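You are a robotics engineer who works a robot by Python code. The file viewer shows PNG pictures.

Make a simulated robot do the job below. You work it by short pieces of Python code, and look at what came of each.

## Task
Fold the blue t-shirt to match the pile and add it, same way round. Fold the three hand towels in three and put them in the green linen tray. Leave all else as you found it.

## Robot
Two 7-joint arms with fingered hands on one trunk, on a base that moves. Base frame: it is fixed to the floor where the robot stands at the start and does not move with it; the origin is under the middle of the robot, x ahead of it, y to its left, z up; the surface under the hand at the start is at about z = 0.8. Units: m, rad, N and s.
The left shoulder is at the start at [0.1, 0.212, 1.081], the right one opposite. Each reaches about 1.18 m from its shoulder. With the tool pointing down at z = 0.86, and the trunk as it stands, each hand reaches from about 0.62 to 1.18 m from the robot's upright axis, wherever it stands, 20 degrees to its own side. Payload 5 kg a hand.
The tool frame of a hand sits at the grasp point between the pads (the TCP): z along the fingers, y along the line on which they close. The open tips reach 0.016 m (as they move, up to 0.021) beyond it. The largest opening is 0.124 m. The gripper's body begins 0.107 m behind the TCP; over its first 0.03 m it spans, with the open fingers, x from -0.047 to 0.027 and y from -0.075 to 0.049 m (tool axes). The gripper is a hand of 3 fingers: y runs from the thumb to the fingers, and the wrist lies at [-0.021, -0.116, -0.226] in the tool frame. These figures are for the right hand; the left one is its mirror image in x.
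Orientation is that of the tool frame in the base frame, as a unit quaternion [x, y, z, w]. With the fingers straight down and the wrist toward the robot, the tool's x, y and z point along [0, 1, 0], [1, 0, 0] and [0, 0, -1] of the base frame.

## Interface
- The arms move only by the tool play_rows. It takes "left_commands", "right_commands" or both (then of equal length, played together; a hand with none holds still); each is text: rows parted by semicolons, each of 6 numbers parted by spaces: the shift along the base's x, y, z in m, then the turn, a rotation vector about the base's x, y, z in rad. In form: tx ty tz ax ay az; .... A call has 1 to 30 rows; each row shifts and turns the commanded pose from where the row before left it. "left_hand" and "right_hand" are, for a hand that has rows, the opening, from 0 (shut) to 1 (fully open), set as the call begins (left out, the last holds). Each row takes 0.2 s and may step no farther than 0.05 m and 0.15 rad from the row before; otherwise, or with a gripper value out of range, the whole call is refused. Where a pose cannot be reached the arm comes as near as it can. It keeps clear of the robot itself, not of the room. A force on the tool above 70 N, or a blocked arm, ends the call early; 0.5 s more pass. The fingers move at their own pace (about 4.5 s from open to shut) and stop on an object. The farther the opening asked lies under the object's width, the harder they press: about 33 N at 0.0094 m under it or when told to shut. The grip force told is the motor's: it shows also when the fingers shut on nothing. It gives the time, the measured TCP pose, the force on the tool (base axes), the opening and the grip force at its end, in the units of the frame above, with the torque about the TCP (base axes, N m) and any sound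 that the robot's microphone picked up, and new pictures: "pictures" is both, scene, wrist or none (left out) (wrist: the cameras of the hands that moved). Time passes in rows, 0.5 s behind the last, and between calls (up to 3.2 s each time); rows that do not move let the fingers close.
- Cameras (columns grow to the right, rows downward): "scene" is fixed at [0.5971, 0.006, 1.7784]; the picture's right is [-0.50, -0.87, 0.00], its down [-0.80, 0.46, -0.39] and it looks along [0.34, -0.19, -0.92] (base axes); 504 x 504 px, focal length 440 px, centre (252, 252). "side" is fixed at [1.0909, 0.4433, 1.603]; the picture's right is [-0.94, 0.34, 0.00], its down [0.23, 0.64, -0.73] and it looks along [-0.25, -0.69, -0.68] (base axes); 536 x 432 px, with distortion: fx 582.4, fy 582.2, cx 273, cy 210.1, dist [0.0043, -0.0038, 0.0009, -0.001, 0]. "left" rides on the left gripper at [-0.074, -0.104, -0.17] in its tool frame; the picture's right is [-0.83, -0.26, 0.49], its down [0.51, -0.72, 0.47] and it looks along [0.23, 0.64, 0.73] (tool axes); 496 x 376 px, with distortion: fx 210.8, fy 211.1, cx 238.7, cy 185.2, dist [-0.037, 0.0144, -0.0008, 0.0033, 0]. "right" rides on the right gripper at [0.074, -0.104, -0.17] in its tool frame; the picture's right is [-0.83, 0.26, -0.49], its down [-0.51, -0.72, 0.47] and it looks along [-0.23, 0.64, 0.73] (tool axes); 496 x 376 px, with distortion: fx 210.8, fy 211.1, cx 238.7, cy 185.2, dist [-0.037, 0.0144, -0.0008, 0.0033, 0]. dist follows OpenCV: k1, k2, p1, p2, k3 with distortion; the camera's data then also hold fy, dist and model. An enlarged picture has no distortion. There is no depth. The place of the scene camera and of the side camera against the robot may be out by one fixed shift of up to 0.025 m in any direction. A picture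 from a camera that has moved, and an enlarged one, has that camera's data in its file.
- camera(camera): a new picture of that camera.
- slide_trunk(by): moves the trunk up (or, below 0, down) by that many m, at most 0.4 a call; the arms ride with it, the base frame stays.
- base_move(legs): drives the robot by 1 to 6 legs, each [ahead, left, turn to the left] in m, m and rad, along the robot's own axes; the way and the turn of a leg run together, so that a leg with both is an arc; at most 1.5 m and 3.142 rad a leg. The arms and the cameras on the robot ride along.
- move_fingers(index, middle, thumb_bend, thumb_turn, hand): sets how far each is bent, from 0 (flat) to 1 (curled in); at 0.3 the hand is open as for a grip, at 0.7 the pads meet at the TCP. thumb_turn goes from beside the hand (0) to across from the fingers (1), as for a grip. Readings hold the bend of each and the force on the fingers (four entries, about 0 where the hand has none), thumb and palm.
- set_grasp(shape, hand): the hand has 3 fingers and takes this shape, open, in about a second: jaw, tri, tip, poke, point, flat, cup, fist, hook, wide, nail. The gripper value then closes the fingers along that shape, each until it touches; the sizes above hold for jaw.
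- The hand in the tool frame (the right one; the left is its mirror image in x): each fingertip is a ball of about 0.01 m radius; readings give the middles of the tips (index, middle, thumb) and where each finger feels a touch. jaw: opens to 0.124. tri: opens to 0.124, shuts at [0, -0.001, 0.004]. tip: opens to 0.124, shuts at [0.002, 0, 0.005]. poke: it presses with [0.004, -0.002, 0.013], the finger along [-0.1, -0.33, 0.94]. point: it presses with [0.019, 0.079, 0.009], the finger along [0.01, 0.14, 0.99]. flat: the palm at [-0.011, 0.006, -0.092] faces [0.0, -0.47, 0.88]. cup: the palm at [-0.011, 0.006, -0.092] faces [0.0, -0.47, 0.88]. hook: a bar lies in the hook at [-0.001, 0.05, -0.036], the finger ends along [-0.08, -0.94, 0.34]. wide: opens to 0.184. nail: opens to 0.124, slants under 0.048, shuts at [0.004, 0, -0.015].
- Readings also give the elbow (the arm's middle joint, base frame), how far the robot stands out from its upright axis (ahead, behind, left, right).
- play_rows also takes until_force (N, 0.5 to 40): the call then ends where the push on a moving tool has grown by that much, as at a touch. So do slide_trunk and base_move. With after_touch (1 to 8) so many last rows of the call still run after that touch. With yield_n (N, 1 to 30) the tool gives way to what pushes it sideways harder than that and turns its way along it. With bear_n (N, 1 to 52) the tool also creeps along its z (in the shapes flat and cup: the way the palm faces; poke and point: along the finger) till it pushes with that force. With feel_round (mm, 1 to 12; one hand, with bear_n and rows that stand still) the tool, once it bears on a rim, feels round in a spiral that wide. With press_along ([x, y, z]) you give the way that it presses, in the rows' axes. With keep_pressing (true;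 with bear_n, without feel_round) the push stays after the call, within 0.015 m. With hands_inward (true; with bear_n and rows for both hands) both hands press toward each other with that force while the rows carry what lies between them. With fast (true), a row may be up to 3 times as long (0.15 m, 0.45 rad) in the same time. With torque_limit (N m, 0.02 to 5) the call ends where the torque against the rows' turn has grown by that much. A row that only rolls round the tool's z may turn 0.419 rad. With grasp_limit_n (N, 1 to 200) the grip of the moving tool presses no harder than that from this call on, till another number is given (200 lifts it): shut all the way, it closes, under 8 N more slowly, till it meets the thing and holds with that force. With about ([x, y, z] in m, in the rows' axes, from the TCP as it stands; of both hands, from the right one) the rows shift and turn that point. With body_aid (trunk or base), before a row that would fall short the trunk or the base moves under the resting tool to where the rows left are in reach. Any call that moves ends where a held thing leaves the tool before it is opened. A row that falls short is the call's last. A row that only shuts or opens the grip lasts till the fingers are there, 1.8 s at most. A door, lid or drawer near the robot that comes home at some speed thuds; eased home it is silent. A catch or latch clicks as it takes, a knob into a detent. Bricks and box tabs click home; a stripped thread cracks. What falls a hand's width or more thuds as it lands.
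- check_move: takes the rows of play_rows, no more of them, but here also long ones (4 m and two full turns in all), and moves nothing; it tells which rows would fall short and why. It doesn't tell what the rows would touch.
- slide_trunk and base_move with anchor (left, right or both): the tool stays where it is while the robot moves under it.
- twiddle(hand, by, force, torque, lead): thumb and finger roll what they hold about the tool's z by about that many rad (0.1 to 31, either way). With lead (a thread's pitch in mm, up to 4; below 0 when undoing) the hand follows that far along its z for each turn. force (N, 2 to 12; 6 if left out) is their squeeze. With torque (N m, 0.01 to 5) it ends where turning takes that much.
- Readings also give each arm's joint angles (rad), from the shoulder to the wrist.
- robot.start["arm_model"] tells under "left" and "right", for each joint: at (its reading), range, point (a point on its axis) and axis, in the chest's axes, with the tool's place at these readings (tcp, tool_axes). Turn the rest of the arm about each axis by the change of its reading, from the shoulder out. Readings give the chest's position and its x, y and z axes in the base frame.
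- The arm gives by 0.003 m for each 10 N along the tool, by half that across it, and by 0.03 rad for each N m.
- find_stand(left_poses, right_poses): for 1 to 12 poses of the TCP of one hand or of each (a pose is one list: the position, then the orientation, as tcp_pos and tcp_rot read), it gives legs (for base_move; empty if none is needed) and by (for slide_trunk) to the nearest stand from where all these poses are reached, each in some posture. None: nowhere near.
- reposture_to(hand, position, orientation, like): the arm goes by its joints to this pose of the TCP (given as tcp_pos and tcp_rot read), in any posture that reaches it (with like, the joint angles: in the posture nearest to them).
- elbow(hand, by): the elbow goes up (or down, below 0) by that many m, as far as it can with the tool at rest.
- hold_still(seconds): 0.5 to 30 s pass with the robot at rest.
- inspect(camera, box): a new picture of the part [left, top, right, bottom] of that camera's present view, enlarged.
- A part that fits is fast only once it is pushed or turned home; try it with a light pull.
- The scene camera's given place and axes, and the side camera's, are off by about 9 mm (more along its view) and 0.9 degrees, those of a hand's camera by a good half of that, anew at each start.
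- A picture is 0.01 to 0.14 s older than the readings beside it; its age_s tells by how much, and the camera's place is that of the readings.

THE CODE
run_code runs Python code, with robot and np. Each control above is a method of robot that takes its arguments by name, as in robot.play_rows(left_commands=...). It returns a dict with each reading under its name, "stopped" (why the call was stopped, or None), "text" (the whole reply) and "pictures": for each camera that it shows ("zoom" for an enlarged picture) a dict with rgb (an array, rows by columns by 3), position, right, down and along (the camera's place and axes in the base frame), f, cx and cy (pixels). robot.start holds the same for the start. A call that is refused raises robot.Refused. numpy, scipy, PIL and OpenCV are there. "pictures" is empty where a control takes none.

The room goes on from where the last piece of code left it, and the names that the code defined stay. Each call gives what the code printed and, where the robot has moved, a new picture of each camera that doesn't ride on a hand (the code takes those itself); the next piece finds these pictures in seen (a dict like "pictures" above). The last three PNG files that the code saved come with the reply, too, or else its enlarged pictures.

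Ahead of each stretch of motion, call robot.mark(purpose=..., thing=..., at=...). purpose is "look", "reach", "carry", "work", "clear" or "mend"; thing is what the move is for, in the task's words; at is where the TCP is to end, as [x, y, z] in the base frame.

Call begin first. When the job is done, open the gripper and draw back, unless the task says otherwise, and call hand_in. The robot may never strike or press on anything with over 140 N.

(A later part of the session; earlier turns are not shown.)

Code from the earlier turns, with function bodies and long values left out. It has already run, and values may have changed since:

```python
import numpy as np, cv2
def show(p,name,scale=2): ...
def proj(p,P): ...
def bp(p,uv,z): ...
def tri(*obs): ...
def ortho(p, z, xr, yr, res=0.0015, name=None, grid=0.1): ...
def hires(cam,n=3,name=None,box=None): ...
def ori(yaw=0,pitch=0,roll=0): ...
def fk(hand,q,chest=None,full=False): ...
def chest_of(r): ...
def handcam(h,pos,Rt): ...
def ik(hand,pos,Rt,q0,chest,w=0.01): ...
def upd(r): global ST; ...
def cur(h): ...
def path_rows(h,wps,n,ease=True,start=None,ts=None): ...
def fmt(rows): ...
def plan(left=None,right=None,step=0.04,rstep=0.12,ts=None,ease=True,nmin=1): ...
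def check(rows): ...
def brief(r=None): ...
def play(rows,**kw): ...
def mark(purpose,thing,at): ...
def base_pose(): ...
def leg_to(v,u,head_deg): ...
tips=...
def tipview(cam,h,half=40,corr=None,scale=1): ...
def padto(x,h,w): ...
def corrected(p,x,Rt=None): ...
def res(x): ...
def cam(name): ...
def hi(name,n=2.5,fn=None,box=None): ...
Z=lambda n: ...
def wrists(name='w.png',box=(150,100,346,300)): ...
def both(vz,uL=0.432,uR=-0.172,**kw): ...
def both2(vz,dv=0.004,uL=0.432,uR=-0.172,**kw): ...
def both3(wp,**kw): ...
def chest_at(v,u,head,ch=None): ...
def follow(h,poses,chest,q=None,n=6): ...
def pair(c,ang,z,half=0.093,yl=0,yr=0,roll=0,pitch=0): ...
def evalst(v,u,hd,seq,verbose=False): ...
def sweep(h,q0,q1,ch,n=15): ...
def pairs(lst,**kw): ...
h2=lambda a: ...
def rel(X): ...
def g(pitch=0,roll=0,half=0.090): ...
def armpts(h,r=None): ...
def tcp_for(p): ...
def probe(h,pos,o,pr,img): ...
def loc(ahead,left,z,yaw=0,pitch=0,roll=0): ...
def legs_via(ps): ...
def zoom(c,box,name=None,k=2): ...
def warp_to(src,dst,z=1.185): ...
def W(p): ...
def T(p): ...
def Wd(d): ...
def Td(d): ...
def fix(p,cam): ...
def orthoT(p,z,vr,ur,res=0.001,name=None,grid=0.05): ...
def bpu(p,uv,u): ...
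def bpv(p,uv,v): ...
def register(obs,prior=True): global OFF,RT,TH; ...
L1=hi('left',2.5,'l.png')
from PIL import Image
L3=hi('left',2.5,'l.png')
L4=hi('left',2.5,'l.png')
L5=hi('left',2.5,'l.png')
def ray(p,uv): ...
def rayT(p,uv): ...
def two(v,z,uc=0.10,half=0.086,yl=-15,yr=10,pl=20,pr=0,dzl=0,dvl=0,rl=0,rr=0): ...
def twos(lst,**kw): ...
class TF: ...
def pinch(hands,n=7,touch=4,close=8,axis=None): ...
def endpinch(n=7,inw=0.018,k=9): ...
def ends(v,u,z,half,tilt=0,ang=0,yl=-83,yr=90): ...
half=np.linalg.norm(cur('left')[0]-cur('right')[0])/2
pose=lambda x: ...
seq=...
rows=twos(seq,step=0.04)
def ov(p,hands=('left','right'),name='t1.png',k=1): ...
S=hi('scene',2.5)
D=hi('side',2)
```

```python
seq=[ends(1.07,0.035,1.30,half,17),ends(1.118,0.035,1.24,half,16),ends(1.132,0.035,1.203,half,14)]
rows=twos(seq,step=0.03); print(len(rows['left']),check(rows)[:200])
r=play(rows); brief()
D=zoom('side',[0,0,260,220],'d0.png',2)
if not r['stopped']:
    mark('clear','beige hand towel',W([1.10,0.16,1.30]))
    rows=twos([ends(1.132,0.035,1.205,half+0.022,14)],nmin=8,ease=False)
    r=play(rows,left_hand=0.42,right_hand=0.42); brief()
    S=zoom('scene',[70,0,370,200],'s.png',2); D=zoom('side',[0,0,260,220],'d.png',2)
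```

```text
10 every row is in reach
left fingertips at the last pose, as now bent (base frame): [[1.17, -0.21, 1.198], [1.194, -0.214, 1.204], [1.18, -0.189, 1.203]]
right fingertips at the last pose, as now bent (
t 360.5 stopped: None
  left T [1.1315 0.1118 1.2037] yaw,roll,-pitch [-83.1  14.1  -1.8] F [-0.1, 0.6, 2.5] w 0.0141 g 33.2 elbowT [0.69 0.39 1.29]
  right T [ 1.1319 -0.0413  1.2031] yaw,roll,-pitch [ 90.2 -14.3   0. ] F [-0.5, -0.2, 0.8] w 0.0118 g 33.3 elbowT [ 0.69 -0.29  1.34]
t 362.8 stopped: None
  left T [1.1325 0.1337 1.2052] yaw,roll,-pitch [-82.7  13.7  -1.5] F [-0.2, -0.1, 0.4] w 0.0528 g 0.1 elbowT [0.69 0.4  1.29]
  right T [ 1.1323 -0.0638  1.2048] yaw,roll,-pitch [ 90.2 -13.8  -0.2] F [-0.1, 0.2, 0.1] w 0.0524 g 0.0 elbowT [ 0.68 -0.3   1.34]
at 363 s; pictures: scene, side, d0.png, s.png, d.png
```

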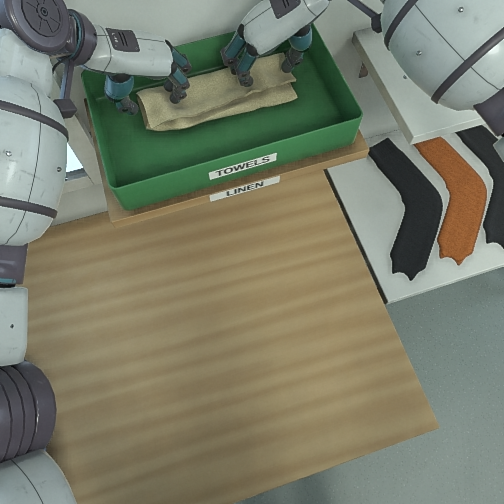

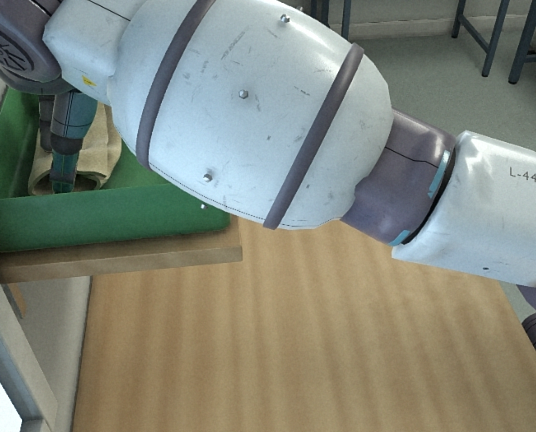

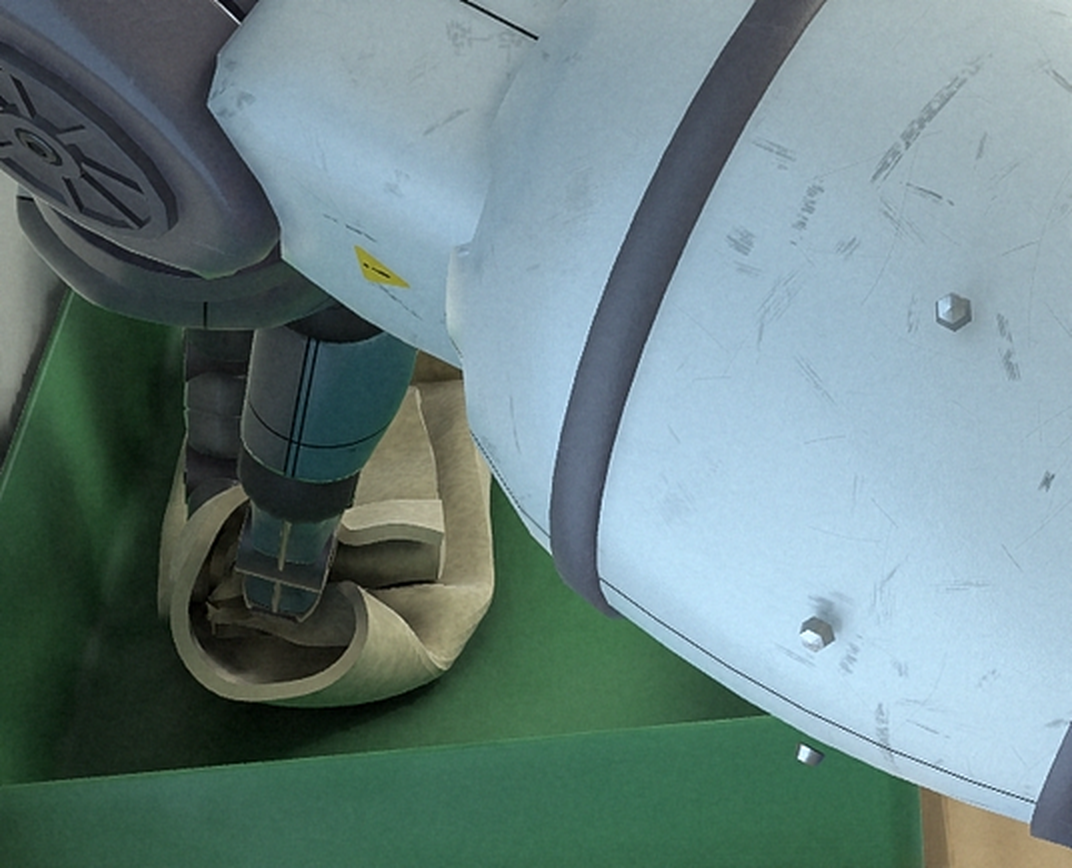

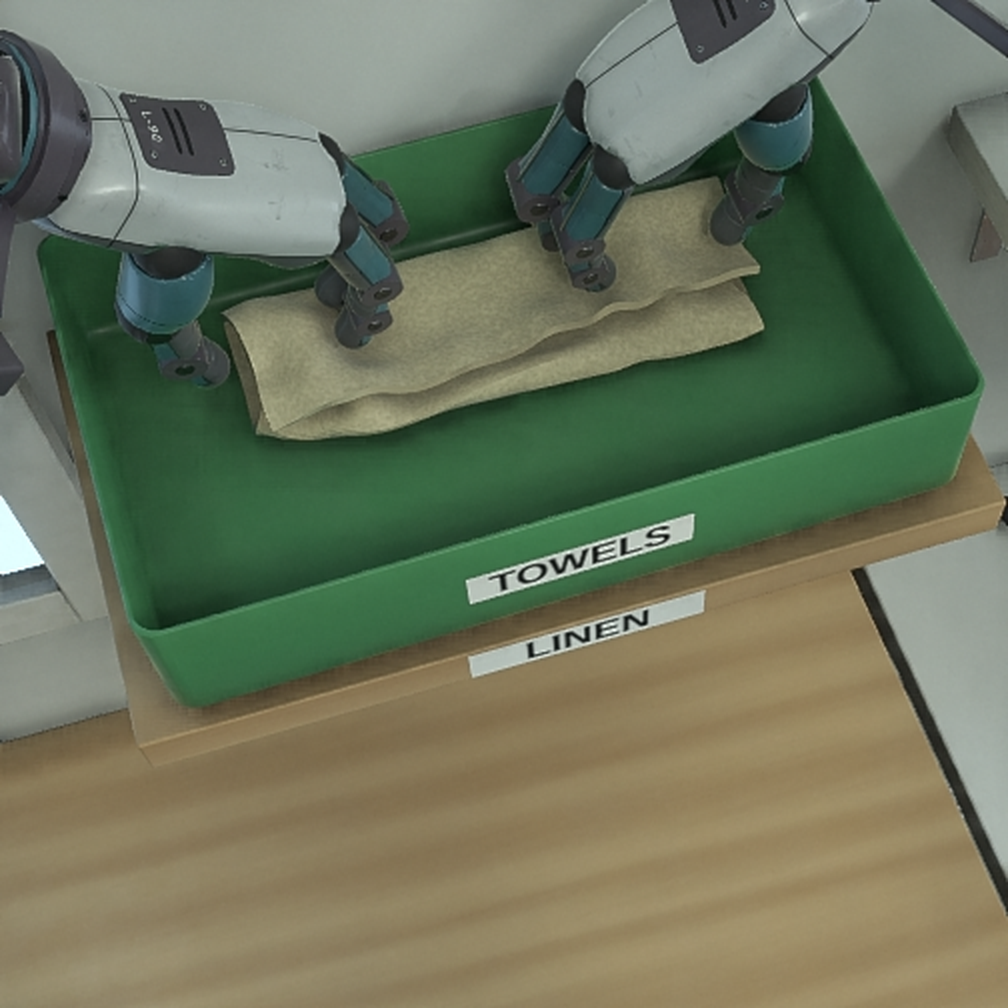

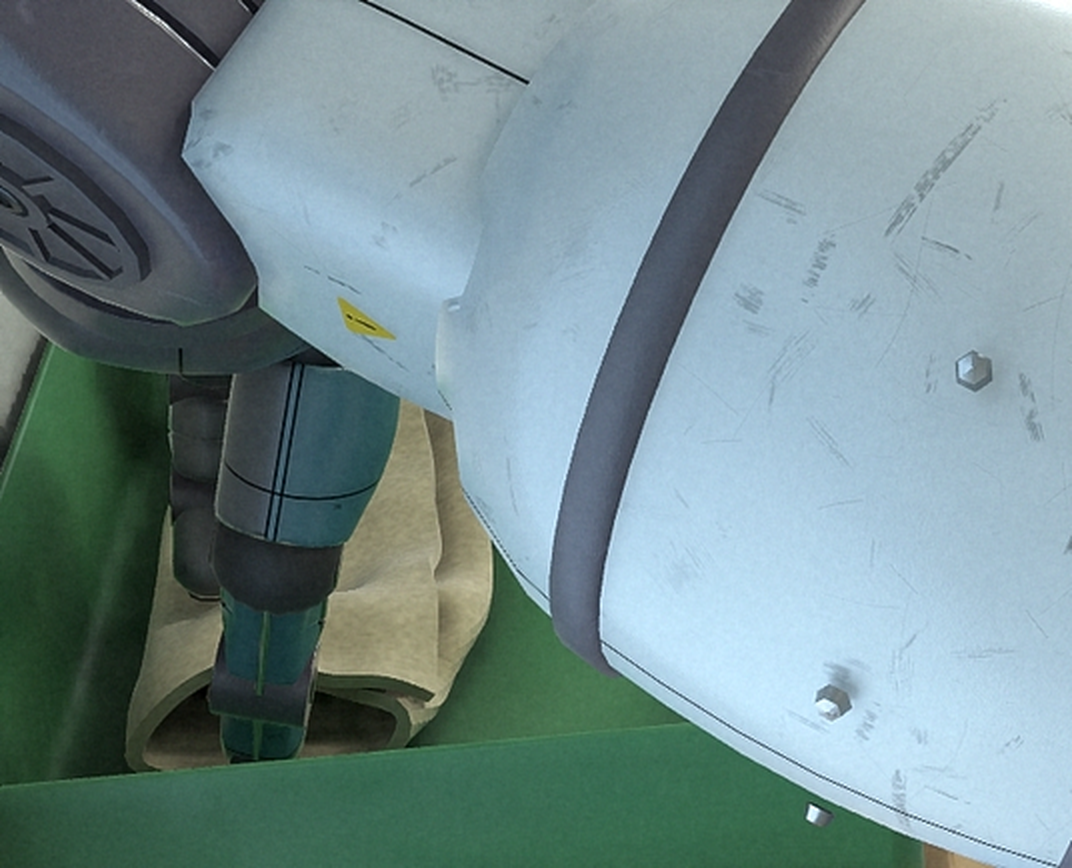

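```python
e1=ends(1.125,0.035,1.25,half+0.03,14); e2=ends(1.07,0.035,1.32,half+0.05,14,yl=-75,yr=80)
Lp=[e1[0],e2[0],(W([0.93,0.25,1.36]),ori(-50,8)),(W([0.84,0.30,1.36]),ori(-30,12))]
Rp=[e1[1],e2[1],(W([0.96,-0.32,1.35]),ori(35,12)),(W([0.92,-0.55,1.32]),ori(-5,12))]
rows=plan(left=Lp,right=Rp,step=0.045,rstep=0.145,ts=[0,0.13,0.32,0.66,1]); print(len(rows['left']),check(rows)[:300])
mark('reach','green hand towel',W([1.03,-0.62,1.19]))
r=play(rows,left_hand=0.38,right_hand=0.45); brief()
S=zoom('scene',[70,0,370,220],'s.png',2); D=zoom('side',[0,0,260,220],'d.png',2); R1=hi('right',2.5,'r.png')
```

```text
23 every row is in reach
left fingertips at the last pose, as now bent (base frame): [[0.972, 0.043, 1.362], [0.988, 0.059, 1.362], [0.927, 0.1, 1.349]]
right fingertips at the last pose, as now bent (base frame): [[0.835, -0.769, 1.322], [0.826, -0.792, 1.322], [0.764, -0.752, 1.309]]
t 367.9 stopped: None
  left T [0.8403 0.2992 1.3594] yaw,roll,-pitch [-29.9  -0.1 -12.2] F [0.1, -0.4, 0.2] w 0.0479 g 0.0 elbowT [0.47 0.68 1.32]
  right T [ 0.9198 -0.5495  1.3201] yaw,roll,-pitch [ -5.2   0.  -11.6] F [-0.1, 0.1, -0.1] w 0.0551 g 0.1 elbowT [ 0.36 -0.61  1.34]
at 368 s; pictures: scene, side, s.png, d.png, r.png
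```

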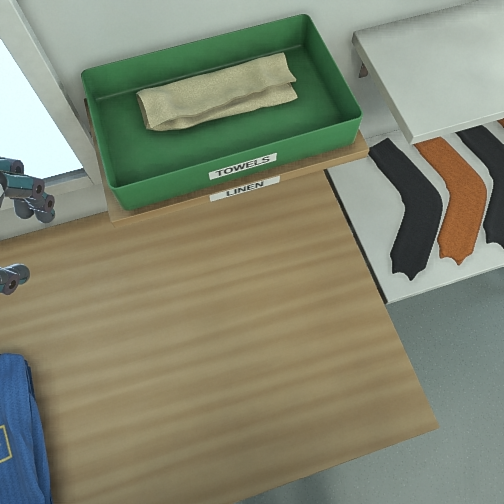

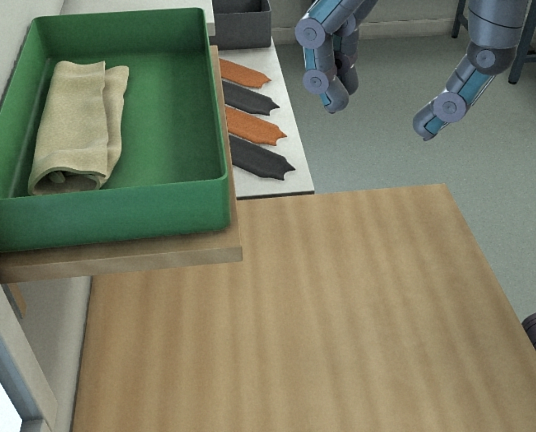

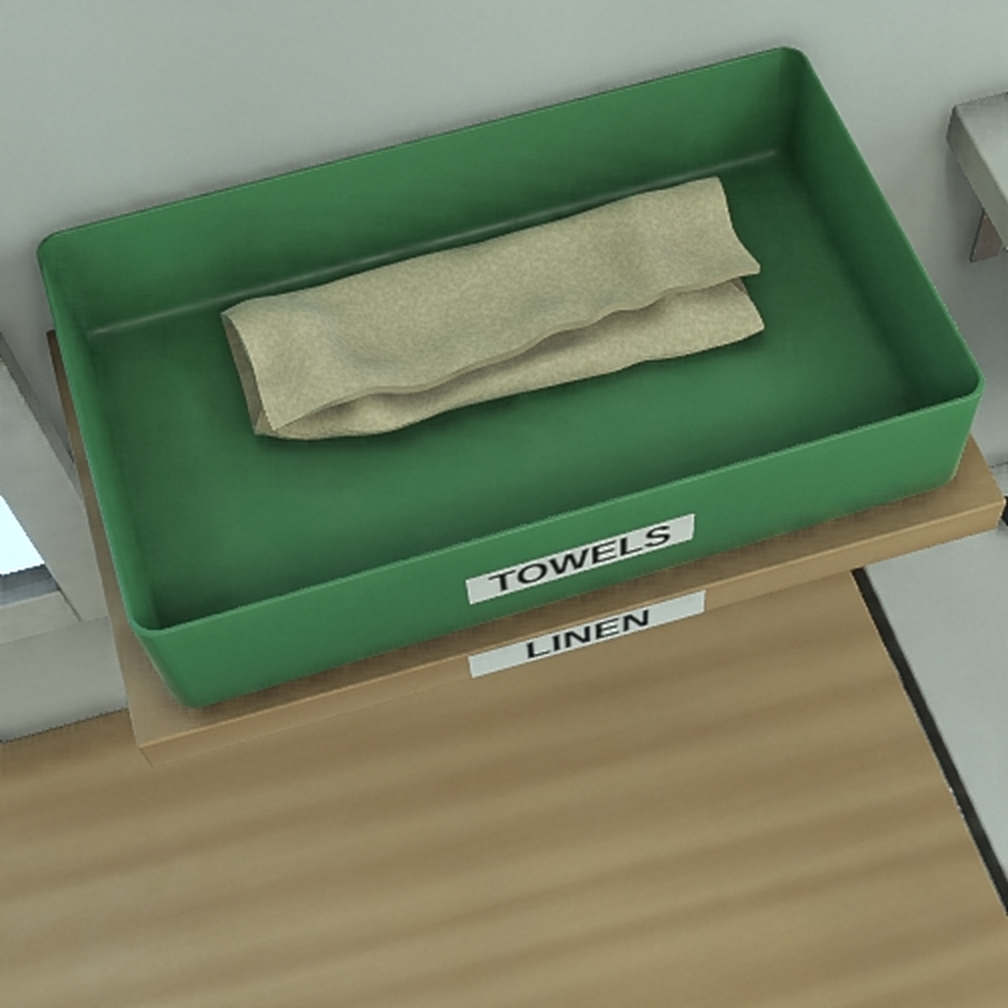

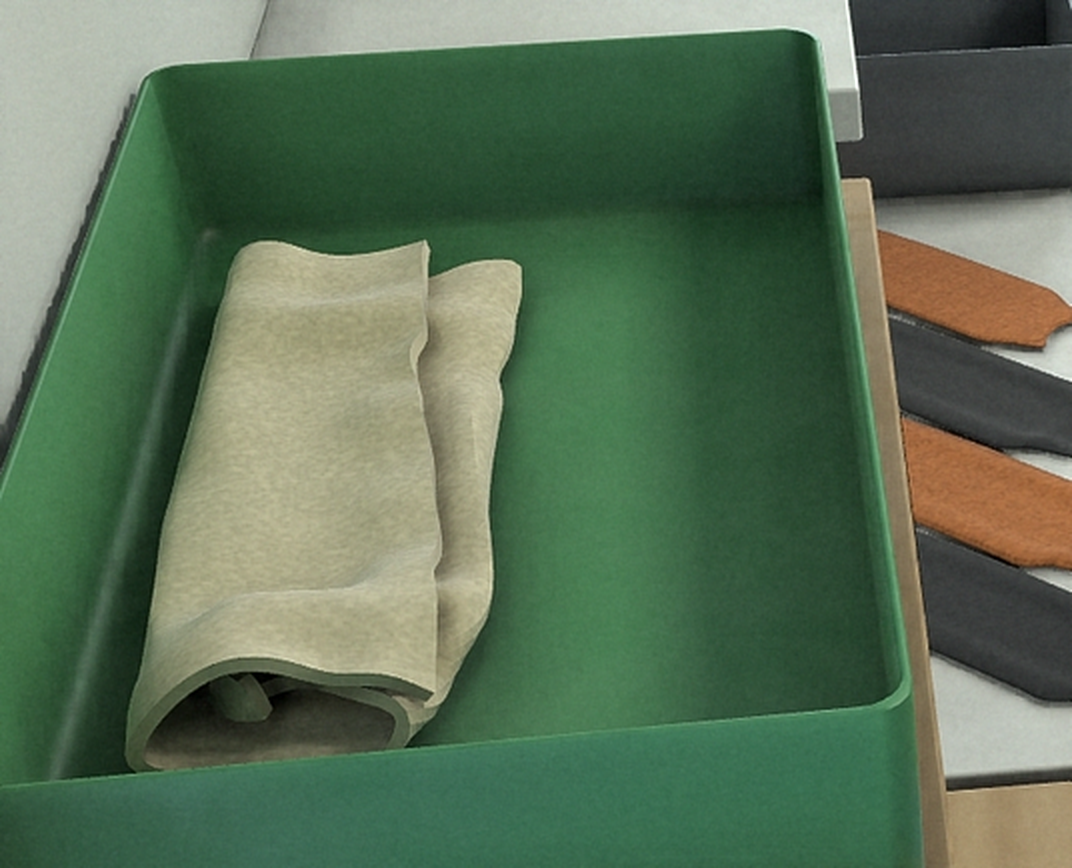

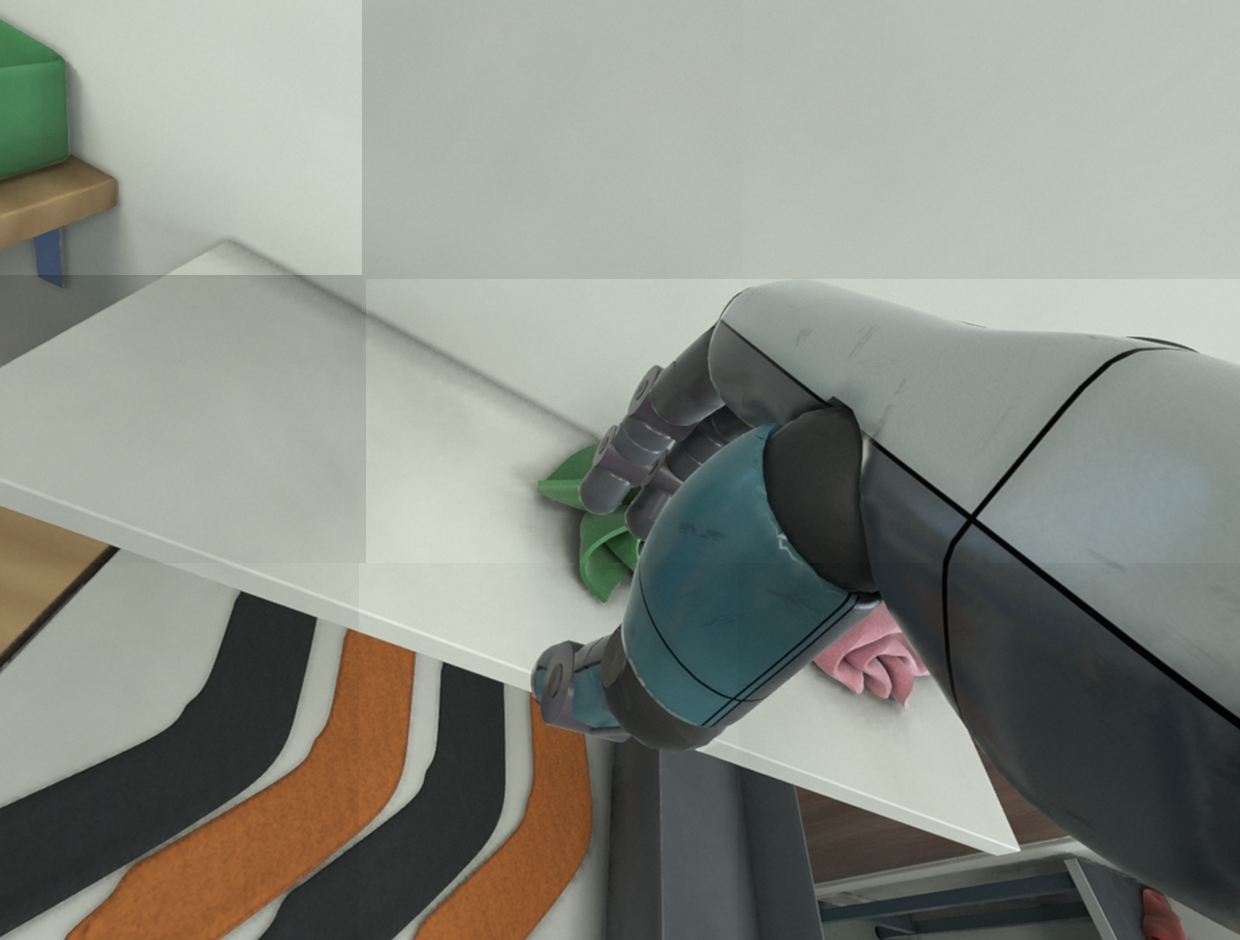

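```python
def crop(p,box,name,k):
    im=Image.fromarray(p['rgb']).crop(box); im.resize((im.width*k,im.height*k),Image.BICUBIC).save(name)
crop(L5,(920,400,1220,630),'a.png',4)
crop(L4,(860,0,1240,260),'b.png',3)
crop(L1,(850,120,1130,310),'c.png',4)
```

```text
at 368 s; pictures: a.png, b.png, c.png
```

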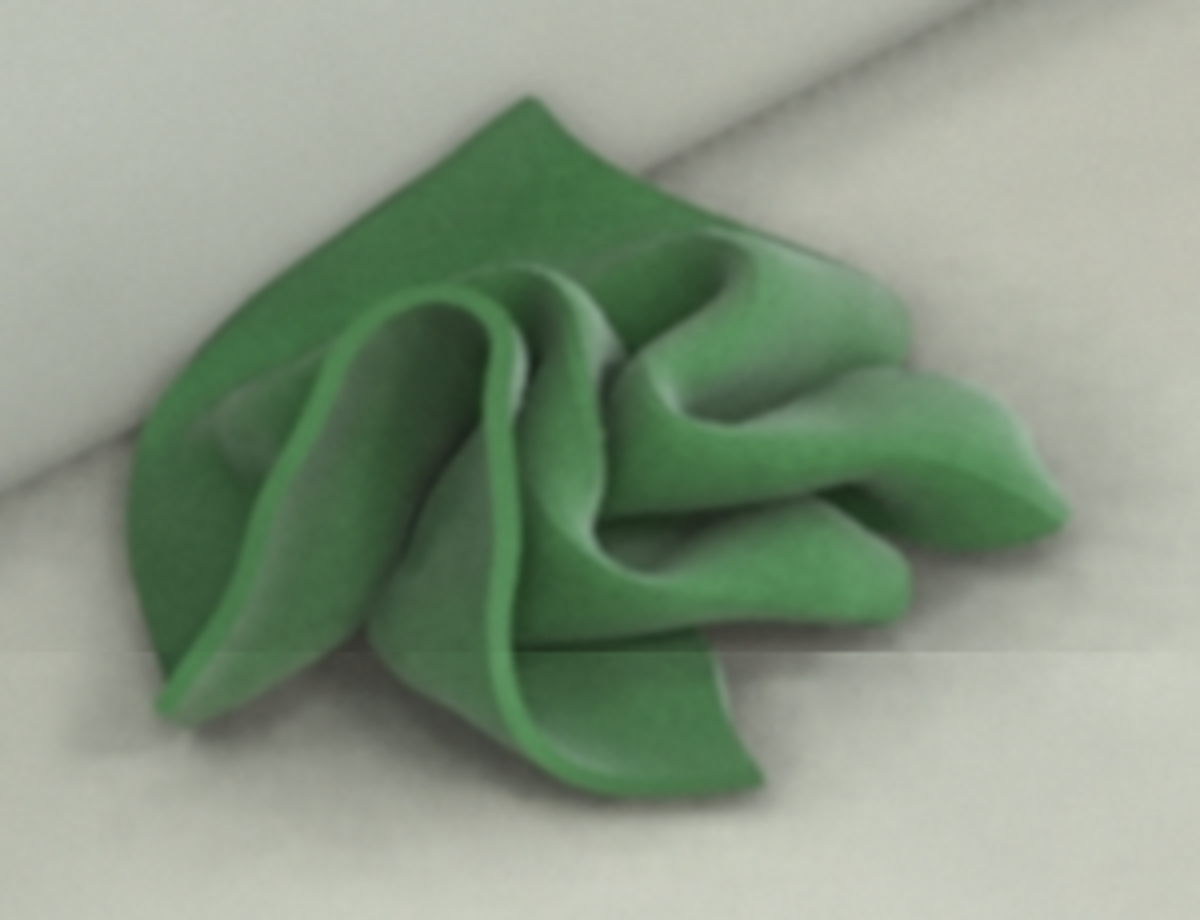

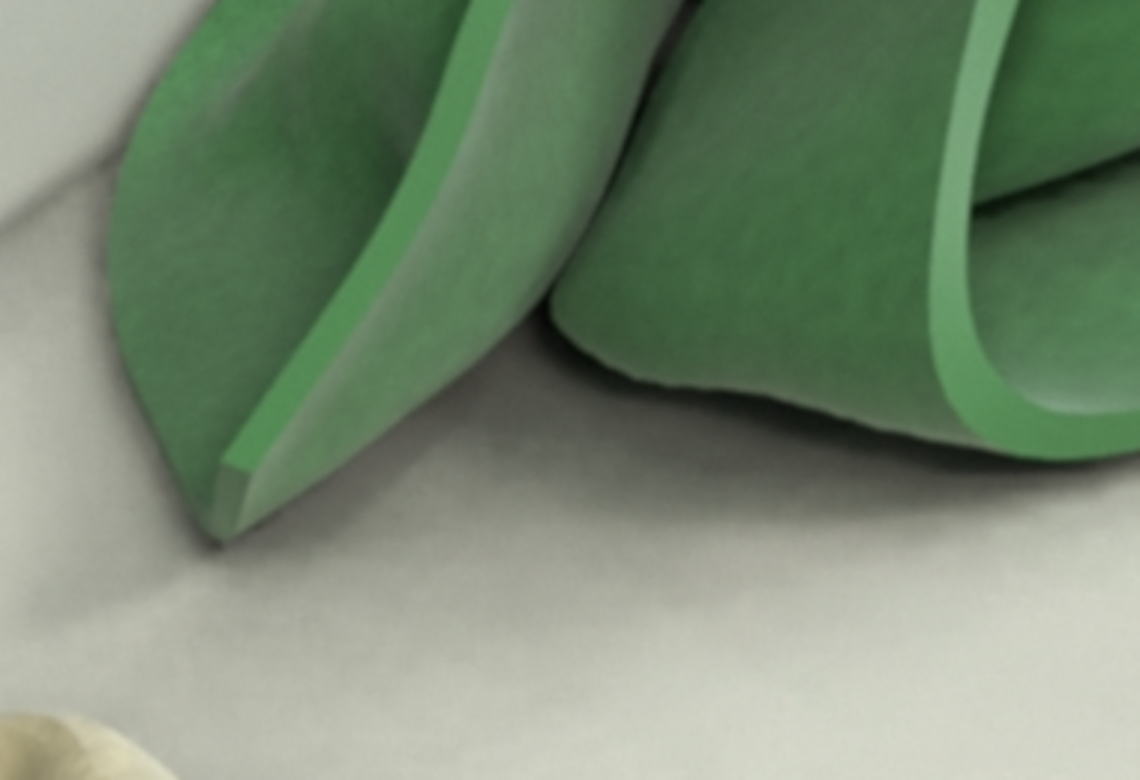

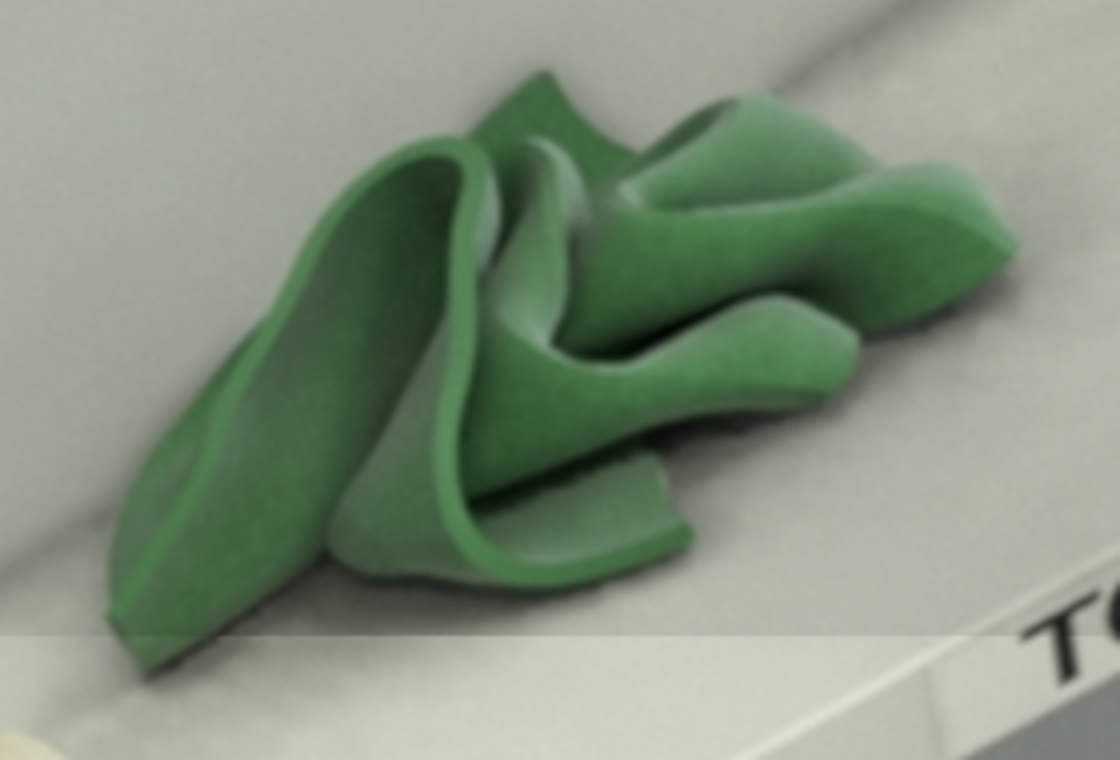

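```python
def oldfix(p):
    q=dict(p); q['position']=np.array(p['position'])-Wd(np.array([0.0055,0.0105,0])); return q
A5,A4,A1,A3=map(oldfix,(L5,L4,L1,L3))
c5=lambda x,y:np.array([920+(x+.5)/4-.5,400+(y+.5)/4-.5]); c4=lambda x,y:np.array([860+(x+.5)/3-.5,(y+.5)/3-.5]); c1=lambda x,y:np.array([850+(x+.5)/4-.5,120+(y+.5)/4-.5])
def tt(nm,*o):
    x=tri(*o); print(nm,T(x[0]).round(4),x[1]); return T(x[0])
G1=tt('G1',(A5,c5(165,700)),(A4,c4(235,465)),(A1,c1(112,612)))
tt('G1 now',(A5,c5(165,700)),(A4,c4(235,465)),(R1,np.array([538,485.])))
tt('G1 foot',(A5,c5(185,722)),(A4,c4(222,545)),(A1,c1(148,675)))
G2=tt('G2',(A5,c5(760,782)),(A1,c1(690,535)))
tt('arch',(A5,c5(455,293)),(A1,c1(448,148)))
tt('back corner',(A5,c5(532,97)),(A1,c1(547,71)))
# edge polylines
e5=[(165,700),(215,620),(255,545),(280,470),(320,390),(345,340),(400,300),(455,293),(495,320),(503,400),(507,500),(500,600),(500,670),(520,730),(570,775),(640,790),(700,787),(760,782)]
e1=[(112,612),(165,530),(205,460),(235,390),(280,310),(315,235),(370,172),(420,148),(460,152),(473,200),(463,300),(450,390),(447,460),(455,520),(490,565),(550,580),(610,568),(690,535)]
e1d=np.array([c1(*p) for p in e1]); e1d=np.array([np.interp(np.linspace(0,len(e1)-1,400),np.arange(len(e1)),e1d[:,k]) for k in(0,1)]).T
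E=[]
for i,p in enumerate(e5):
    j0=int(i/(len(e5)-1)*399); best=min(((sum(tri((A5,c5(*p)),(A1,e1d[j]))[1]),j) for j in range(max(0,j0-45),min(400,j0+45))))
    X=T(tri((A5,c5(*p)),(A1,e1d[best[1]]))[0]); E.append(X); print(i,X.round(3),round(best[0],4),proj(R1,W(X)).round(0))
```

```text
G1 [ 1.0837 -0.5595  1.1877] [0.0028, 0.003, 0.0009]
G1 now [ 1.082  -0.5585  1.191 ] [0.0039, 0.0018, 0.0021]
G1 foot [ 1.0999 -0.5674  1.1617] [0.0024, 0.0034, 0.0011]
G2 [ 1.0163 -0.6358  1.1673] [0.0006, 0.0006]
arch [ 1.1156 -0.6657  1.2268] [0.0006, 0.0006]
back corner [ 1.2083 -0.7447  1.1962] [0.0003, 0.0003]
0 [ 1.075 -0.558  1.193] 0.0002 [537. 492.]
1 [ 1.082 -0.578  1.201] 0.0002 [565. 490.]
2 [ 1.088 -0.594  1.211] 0.0 [590. 487.]
3 [ 1.103 -0.611  1.214] 0.0002 [612. 481.]
4 [ 1.111 -0.629  1.223] 0.0 [637. 478.]
5 [ 1.118 -0.641  1.227] 0.0002 [652. 476.]
6 [ 1.118 -0.655  1.23 ] 0.0 [668. 481.]
7 [ 1.116 -0.665  1.227] 0.0 [675. 490.]
8 [ 1.119 -0.672  1.213] 0.0018 [671. 501.]
9 [ 1.076 -0.646  1.23 ] 0.0004 [659. 514.]
10 [ 1.051 -0.629  1.227] 0.0 [638. 530.]
11 [ 1.041 -0.616  1.213] 0.0 [612. 543.]
12 [ 1.033 -0.607  1.205] 0.0 [595. 554.]
13 [ 0.995 -0.59   1.23 ] 0.0 [588. 569.]
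14 [ 1.03  -0.611  1.173] 0.0002 [576. 580.]
15 [ 1.025 -0.62   1.167] 0.0 [581. 594.]
16 [ 1.021 -0.628  1.167] 0.0002 [590. 603.]
17 [ 1.016 -0.636  1.167] 0.0012 [598. 612.]
at 368 s; pictures: none, as the robot has not moved
```

```python
Rg=ori(20,20); Pg=W([1.097,-0.587,1.191]); zt=Rg.apply([0,0,1])
rows=plan(right=[(W([1.02,-0.59,1.30]),ori(12,18)),(Pg-0.055*zt,Rg)],step=0.04)
print(check(plan(right=[(W([1.02,-0.59,1.30]),ori(12,18)),(Pg-0.055*zt,Rg),(Pg,Rg)]))[:400])
```

```text
every row is in reach
right fingertips at the last pose, as now bent (base frame): [[0.993, -0.837, 1.199], [0.996, -0.861, 1.199], [0.923, -0.852, 1.174]]
at 368 s; pictures: scene, side
```

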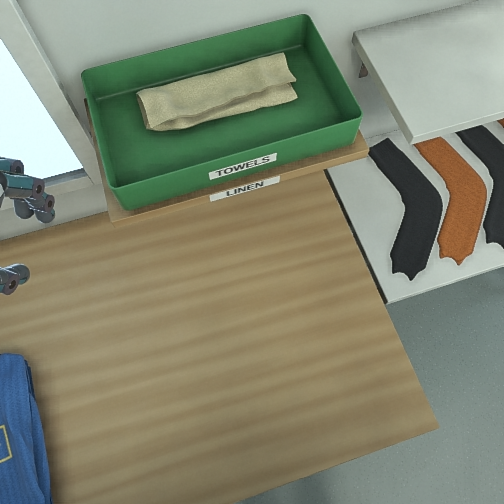

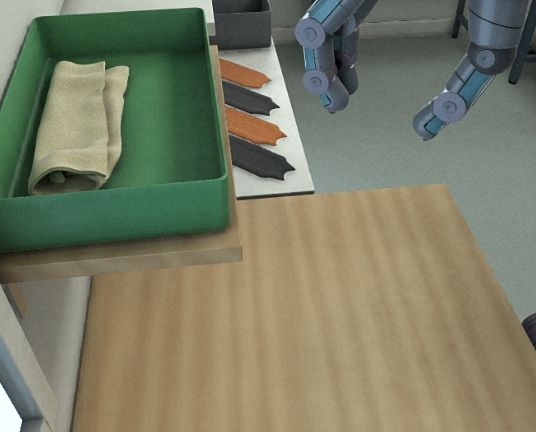

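```python
mark('reach','green hand towel',Pg)
r=play(rows,right_hand=0.36); brief()
R2=zoom('right',[150,150,330,310],None)
im=R2['rgb'].copy()
for X in E[:8]+[G1]:
    cv2.circle(im,tuple(int(round(t)) for t in proj(R2,W(X))),2,(255,0,0),-1)
cv2.circle(im,tuple(int(round(t)) for t in proj(R2,Pg)),3,(255,255,0),-1)
Image.fromarray(im).resize((im.shape[1]*2,im.shape[0]*2),Image.BICUBIC).save('r.png')
```

```text
t 370.0 stopped: None
  left T [0.8401 0.2991 1.3596] yaw,roll,-pitch [-30.    0.  -12.2] F [-0.4, -0.5, 0.5] w 0.0479 g 0.1 elbowT [0.47 0.68 1.32]
  right T [ 1.0797 -0.593   1.2428] yaw,roll,-pitch [ 19.9   0.  -20.3] F [-0.5, 0.3, 0.2] w 0.0448 g 0.1 elbowT [ 0.5  -0.55  1.32]
at 370 s; pictures: scene, side, r.png
```

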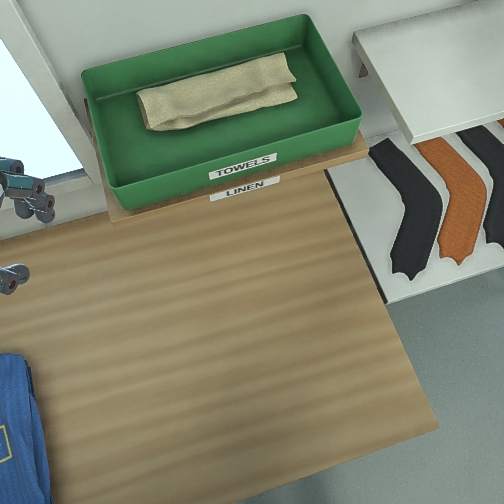

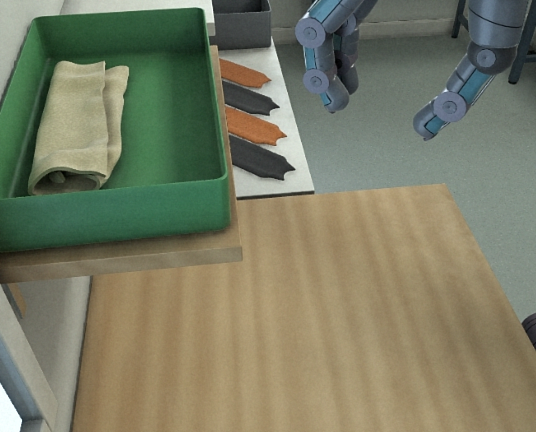

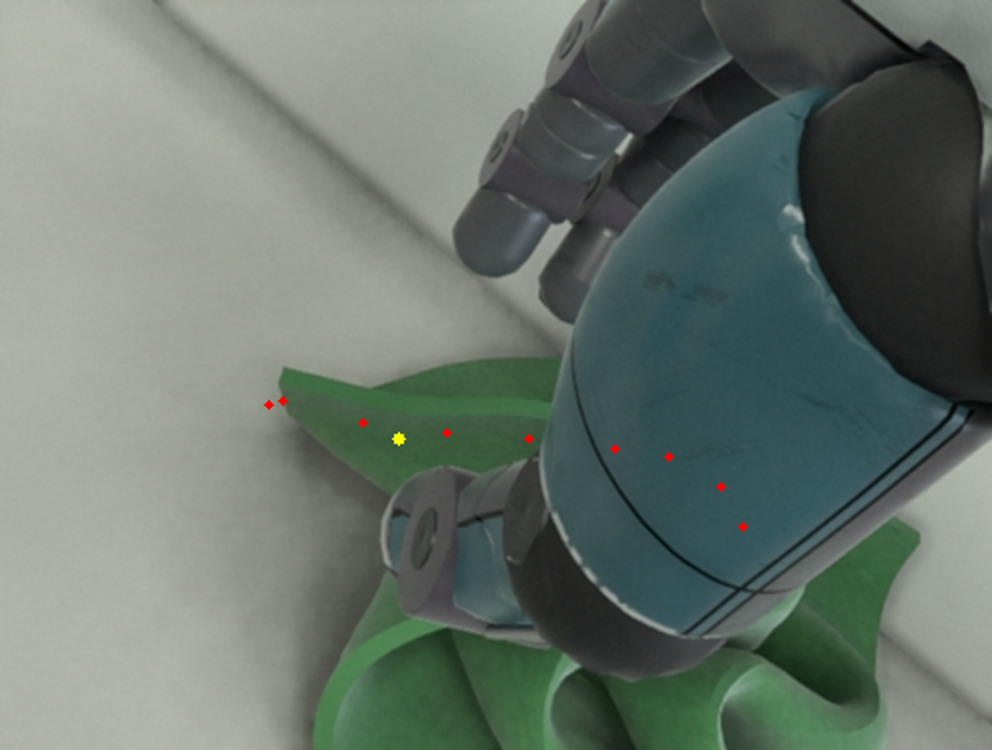

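```python
Pg=W([1.102,-0.586,1.193])
r=play(plan(right=[(Pg,Rg)],step=0.02)); brief()
R2=zoom('right',[150,150,330,310],'r0.png')
r=play({'right':Z(3)},right_hand=0); brief(); print(r['right_bend'])
R2=zoom('right',[150,150,330,310],'r.png')
```

```text
t 370.9 stopped: None
  left T [0.8395 0.2994 1.3599] yaw,roll,-pitch [-30.    0.  -12.2] F [-0.1, 0.1, 0.5] w 0.0479 g 0.0 elbowT [0.47 0.68 1.32]
  right T [ 1.1016 -0.5868  1.1941] yaw,roll,-pitch [ 20.4   0.2 -20.2] F [-0.6, 0.0, 2.1] w 0.0448 g 0.1 elbowT [ 0.52 -0.53  1.3 ]
t 373.7 stopped: None
  left T [0.8399 0.2993 1.3595] yaw,roll,-pitch [-30.   -0.1 -12.2] F [0.0, -0.1, 0.4] w 0.0479 g 0.0 elbowT [0.47 0.69 1.32]
  right T [ 1.1019 -0.5872  1.1931] yaw,roll,-pitch [ 20.4   0.1 -20.1] F [-0.4, 0.0, 0.2] w 0.0 g 2.7 elbowT [ 0.52 -0.54  1.3 ]
[0.7, 0.71, 0.7, 1.0]
at 374 s; pictures: scene, side, r0.png, r.png
```

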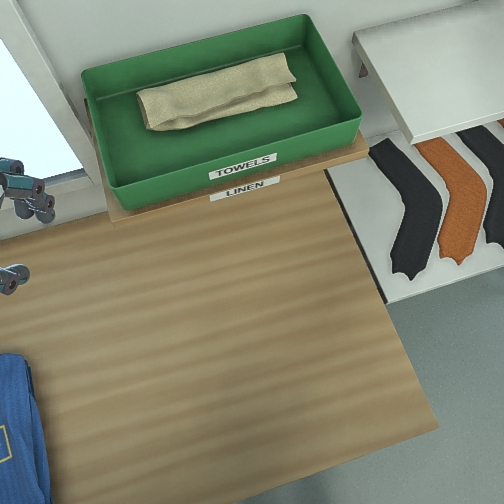

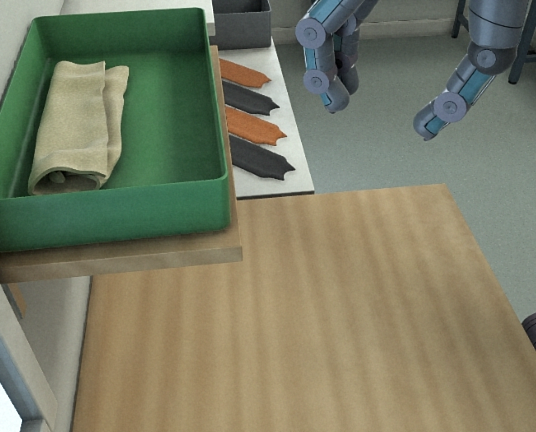

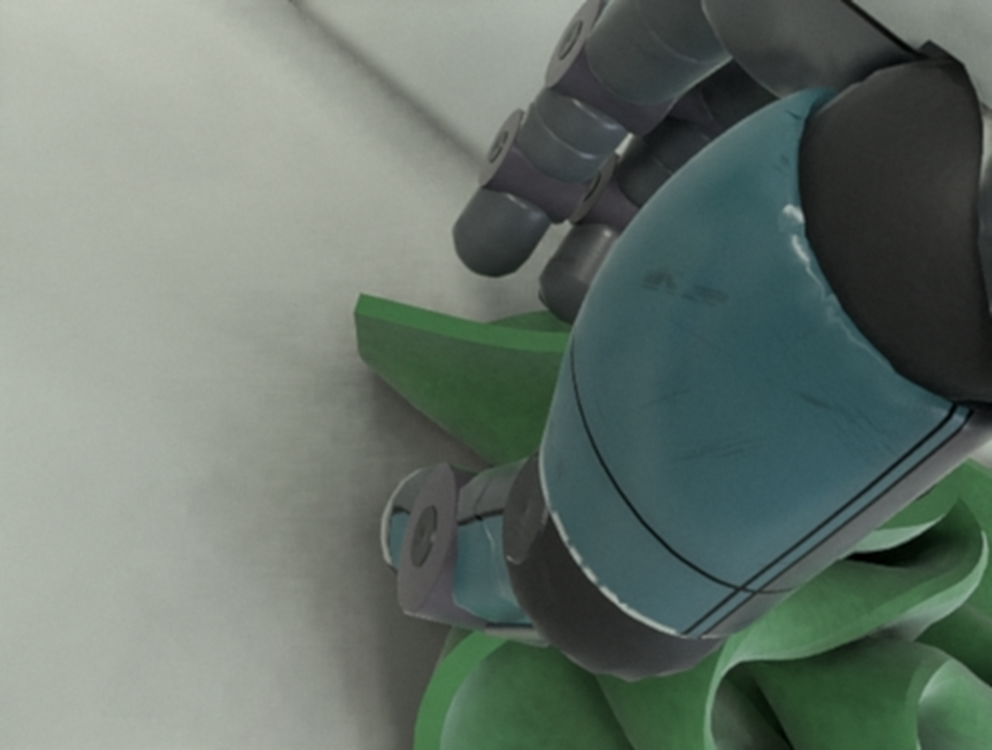

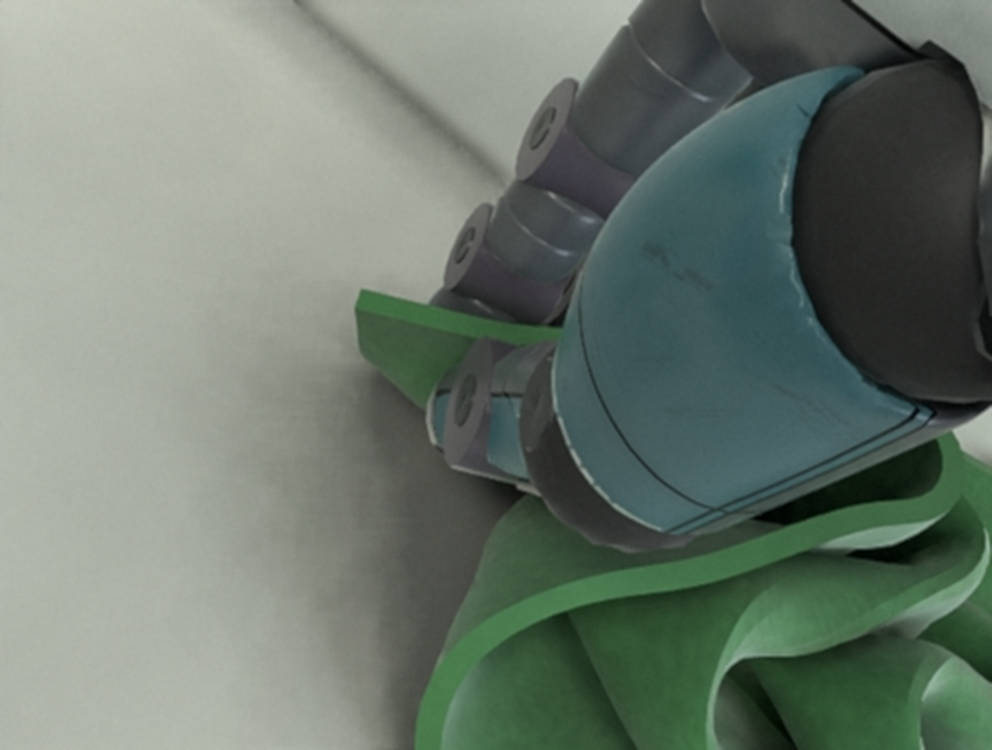

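```python
print(r['text'][:1400])
mark('carry','green hand towel',W([0.85,-0.4,1.52]))
r=play(plan(right=[(Pg-0.022*zt,Rg)],step=0.01)); brief(); print(r['right_bend'],r['right_fingertips'])
R3=zoom('right',[150,150,330,310],'r.png')
```

```text
time_s: 373.7
left_tcp_pos: [0.9518, 0.0745, 1.3595]
left_tcp_rot: [0.921, 0.374, 0.039, 0.099]
left_ft_force: [0.0, -0.1, 0.4]
left_mean force: [-0.05, -0.12, 0.51]
left_torque: [0.04, 0.03, 0.0]
left_grip_width: 0.0479
left_grasp_force: 0.0
left_shape: jaw
left_bend: [0.55, 0.55, 0.54, 1.0]
left_finger forces: [0.1, 0.0, 0.1, 0.0, 0.0, 0.0]
left_fingertips: [[-0.0084, 0.0328, 0.0052], [0.0149, 0.0328, 0.0046], [-0.0007, -0.0332, 0.0028]]
left_joint angles: [2.03, 1.086, -1.009, 1.97, 1.525, -1.321, 0.387]
left_elbow: [0.7021, 0.5461, 1.3171]
right_tcp_pos: [0.9622, -0.8498, 1.1931]
right_tcp_rot: [0.668, 0.723, 0.129, 0.118]
right_ft_force: [-0.4, 0.0, 0.2]
right_mean force: [-0.4, -0.11, 0.56]
right_torque: [0.01, -0.03, 0.0]
right_grip_width: 0.0
right_grasp_force: 2.7
right_shape: jaw
right_bend: [0.7, 0.71, 0.7, 1.0]
right_finger forces: [0.0, 0.0, 0.0, 0.0, 0.0, 0.0]
right_fingertips: [[0.0082, 0.0067, 0.0061], [-0.0166, 0.0036, 0.0041], [-0.0003, -0.0088, 0.0033]]
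right_joint angles: [2.023, 1.014, -1.428, 0.775, 2.089, -0.915, -0.768]
right_elbow: [0.4138, -0.6409, 1.303]
right joints allow a turn about the tool's z of: [2.443, -0.349]
trunk travel left (down, up): [-0.475, 0.088]
robot x, y, heading: [0.2444, 0.0273, -0.262]
stands out: [0.98, 0.26, 0.71, 0.82]
chest position: [0.2814, 0.0165, 1.2918]
chest axes: [[0.8881, -0.2419, -0.3908], [0.2628, 0.9648, 0.0], [0.
t 374.8 stopped: None
  left T [0.8401 0.2992 1.3594] yaw,roll,-pitch [-30.   -0.1 -12.2] F [0.0, -0.1, 0.5] w 0.0479 g 0.2 elbowT [0.47 0.69 1.32]
  right T [ 1.0951 -0.5886  1.2131] yaw,roll,-pitch [ 19.7  -0.4 -19.9] F [-0.3, -0.1, 0.2] w 0.0 g 2.7 elbowT [ 0.51 -0.54  1.31]
[0.71, 0.71, 0.7, 1.0] [[0.0087, 0.0053, 0.0047], [-0.0166, 0.0036, 0.0041], [-0.0011, -0.0096, 0.003]]
at 375 s; pictures: scene, side, r.png
```

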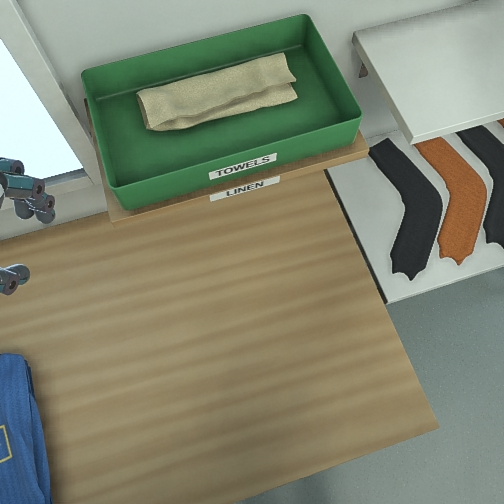

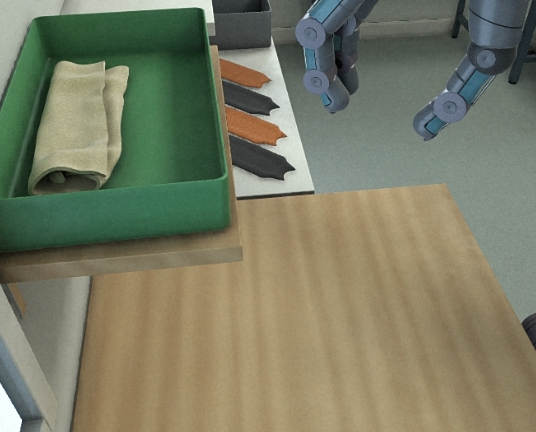

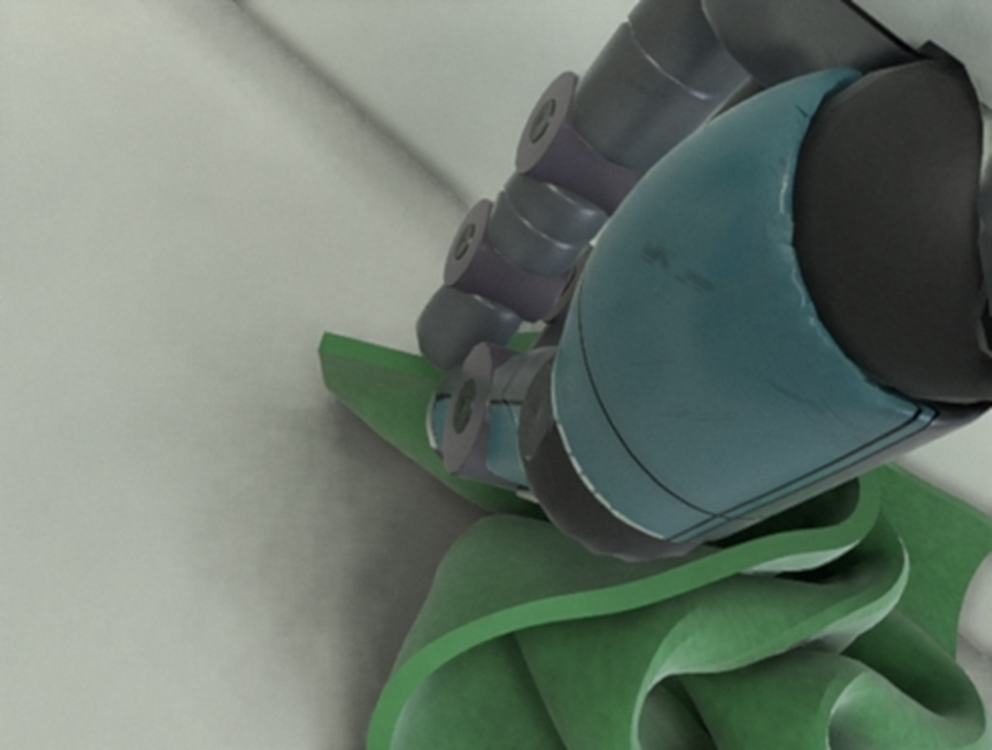

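```python
Rg=ori(15,0); Pg=W([1.108,-0.59,1.193])
rows=plan(right=[(W([1.105,-0.59,1.232]),ori(17,8)),(Pg,Rg)],step=0.01); print(len(rows['right']),check(rows)[:300])
```

```text
16 every row is in reach
right fingertips at the last pose, as now bent (base frame): [[0.973, -0.845, 1.188], [0.971, -0.87, 1.189], [0.958, -0.855, 1.19]]
at 375 s; pictures: scene, side
```

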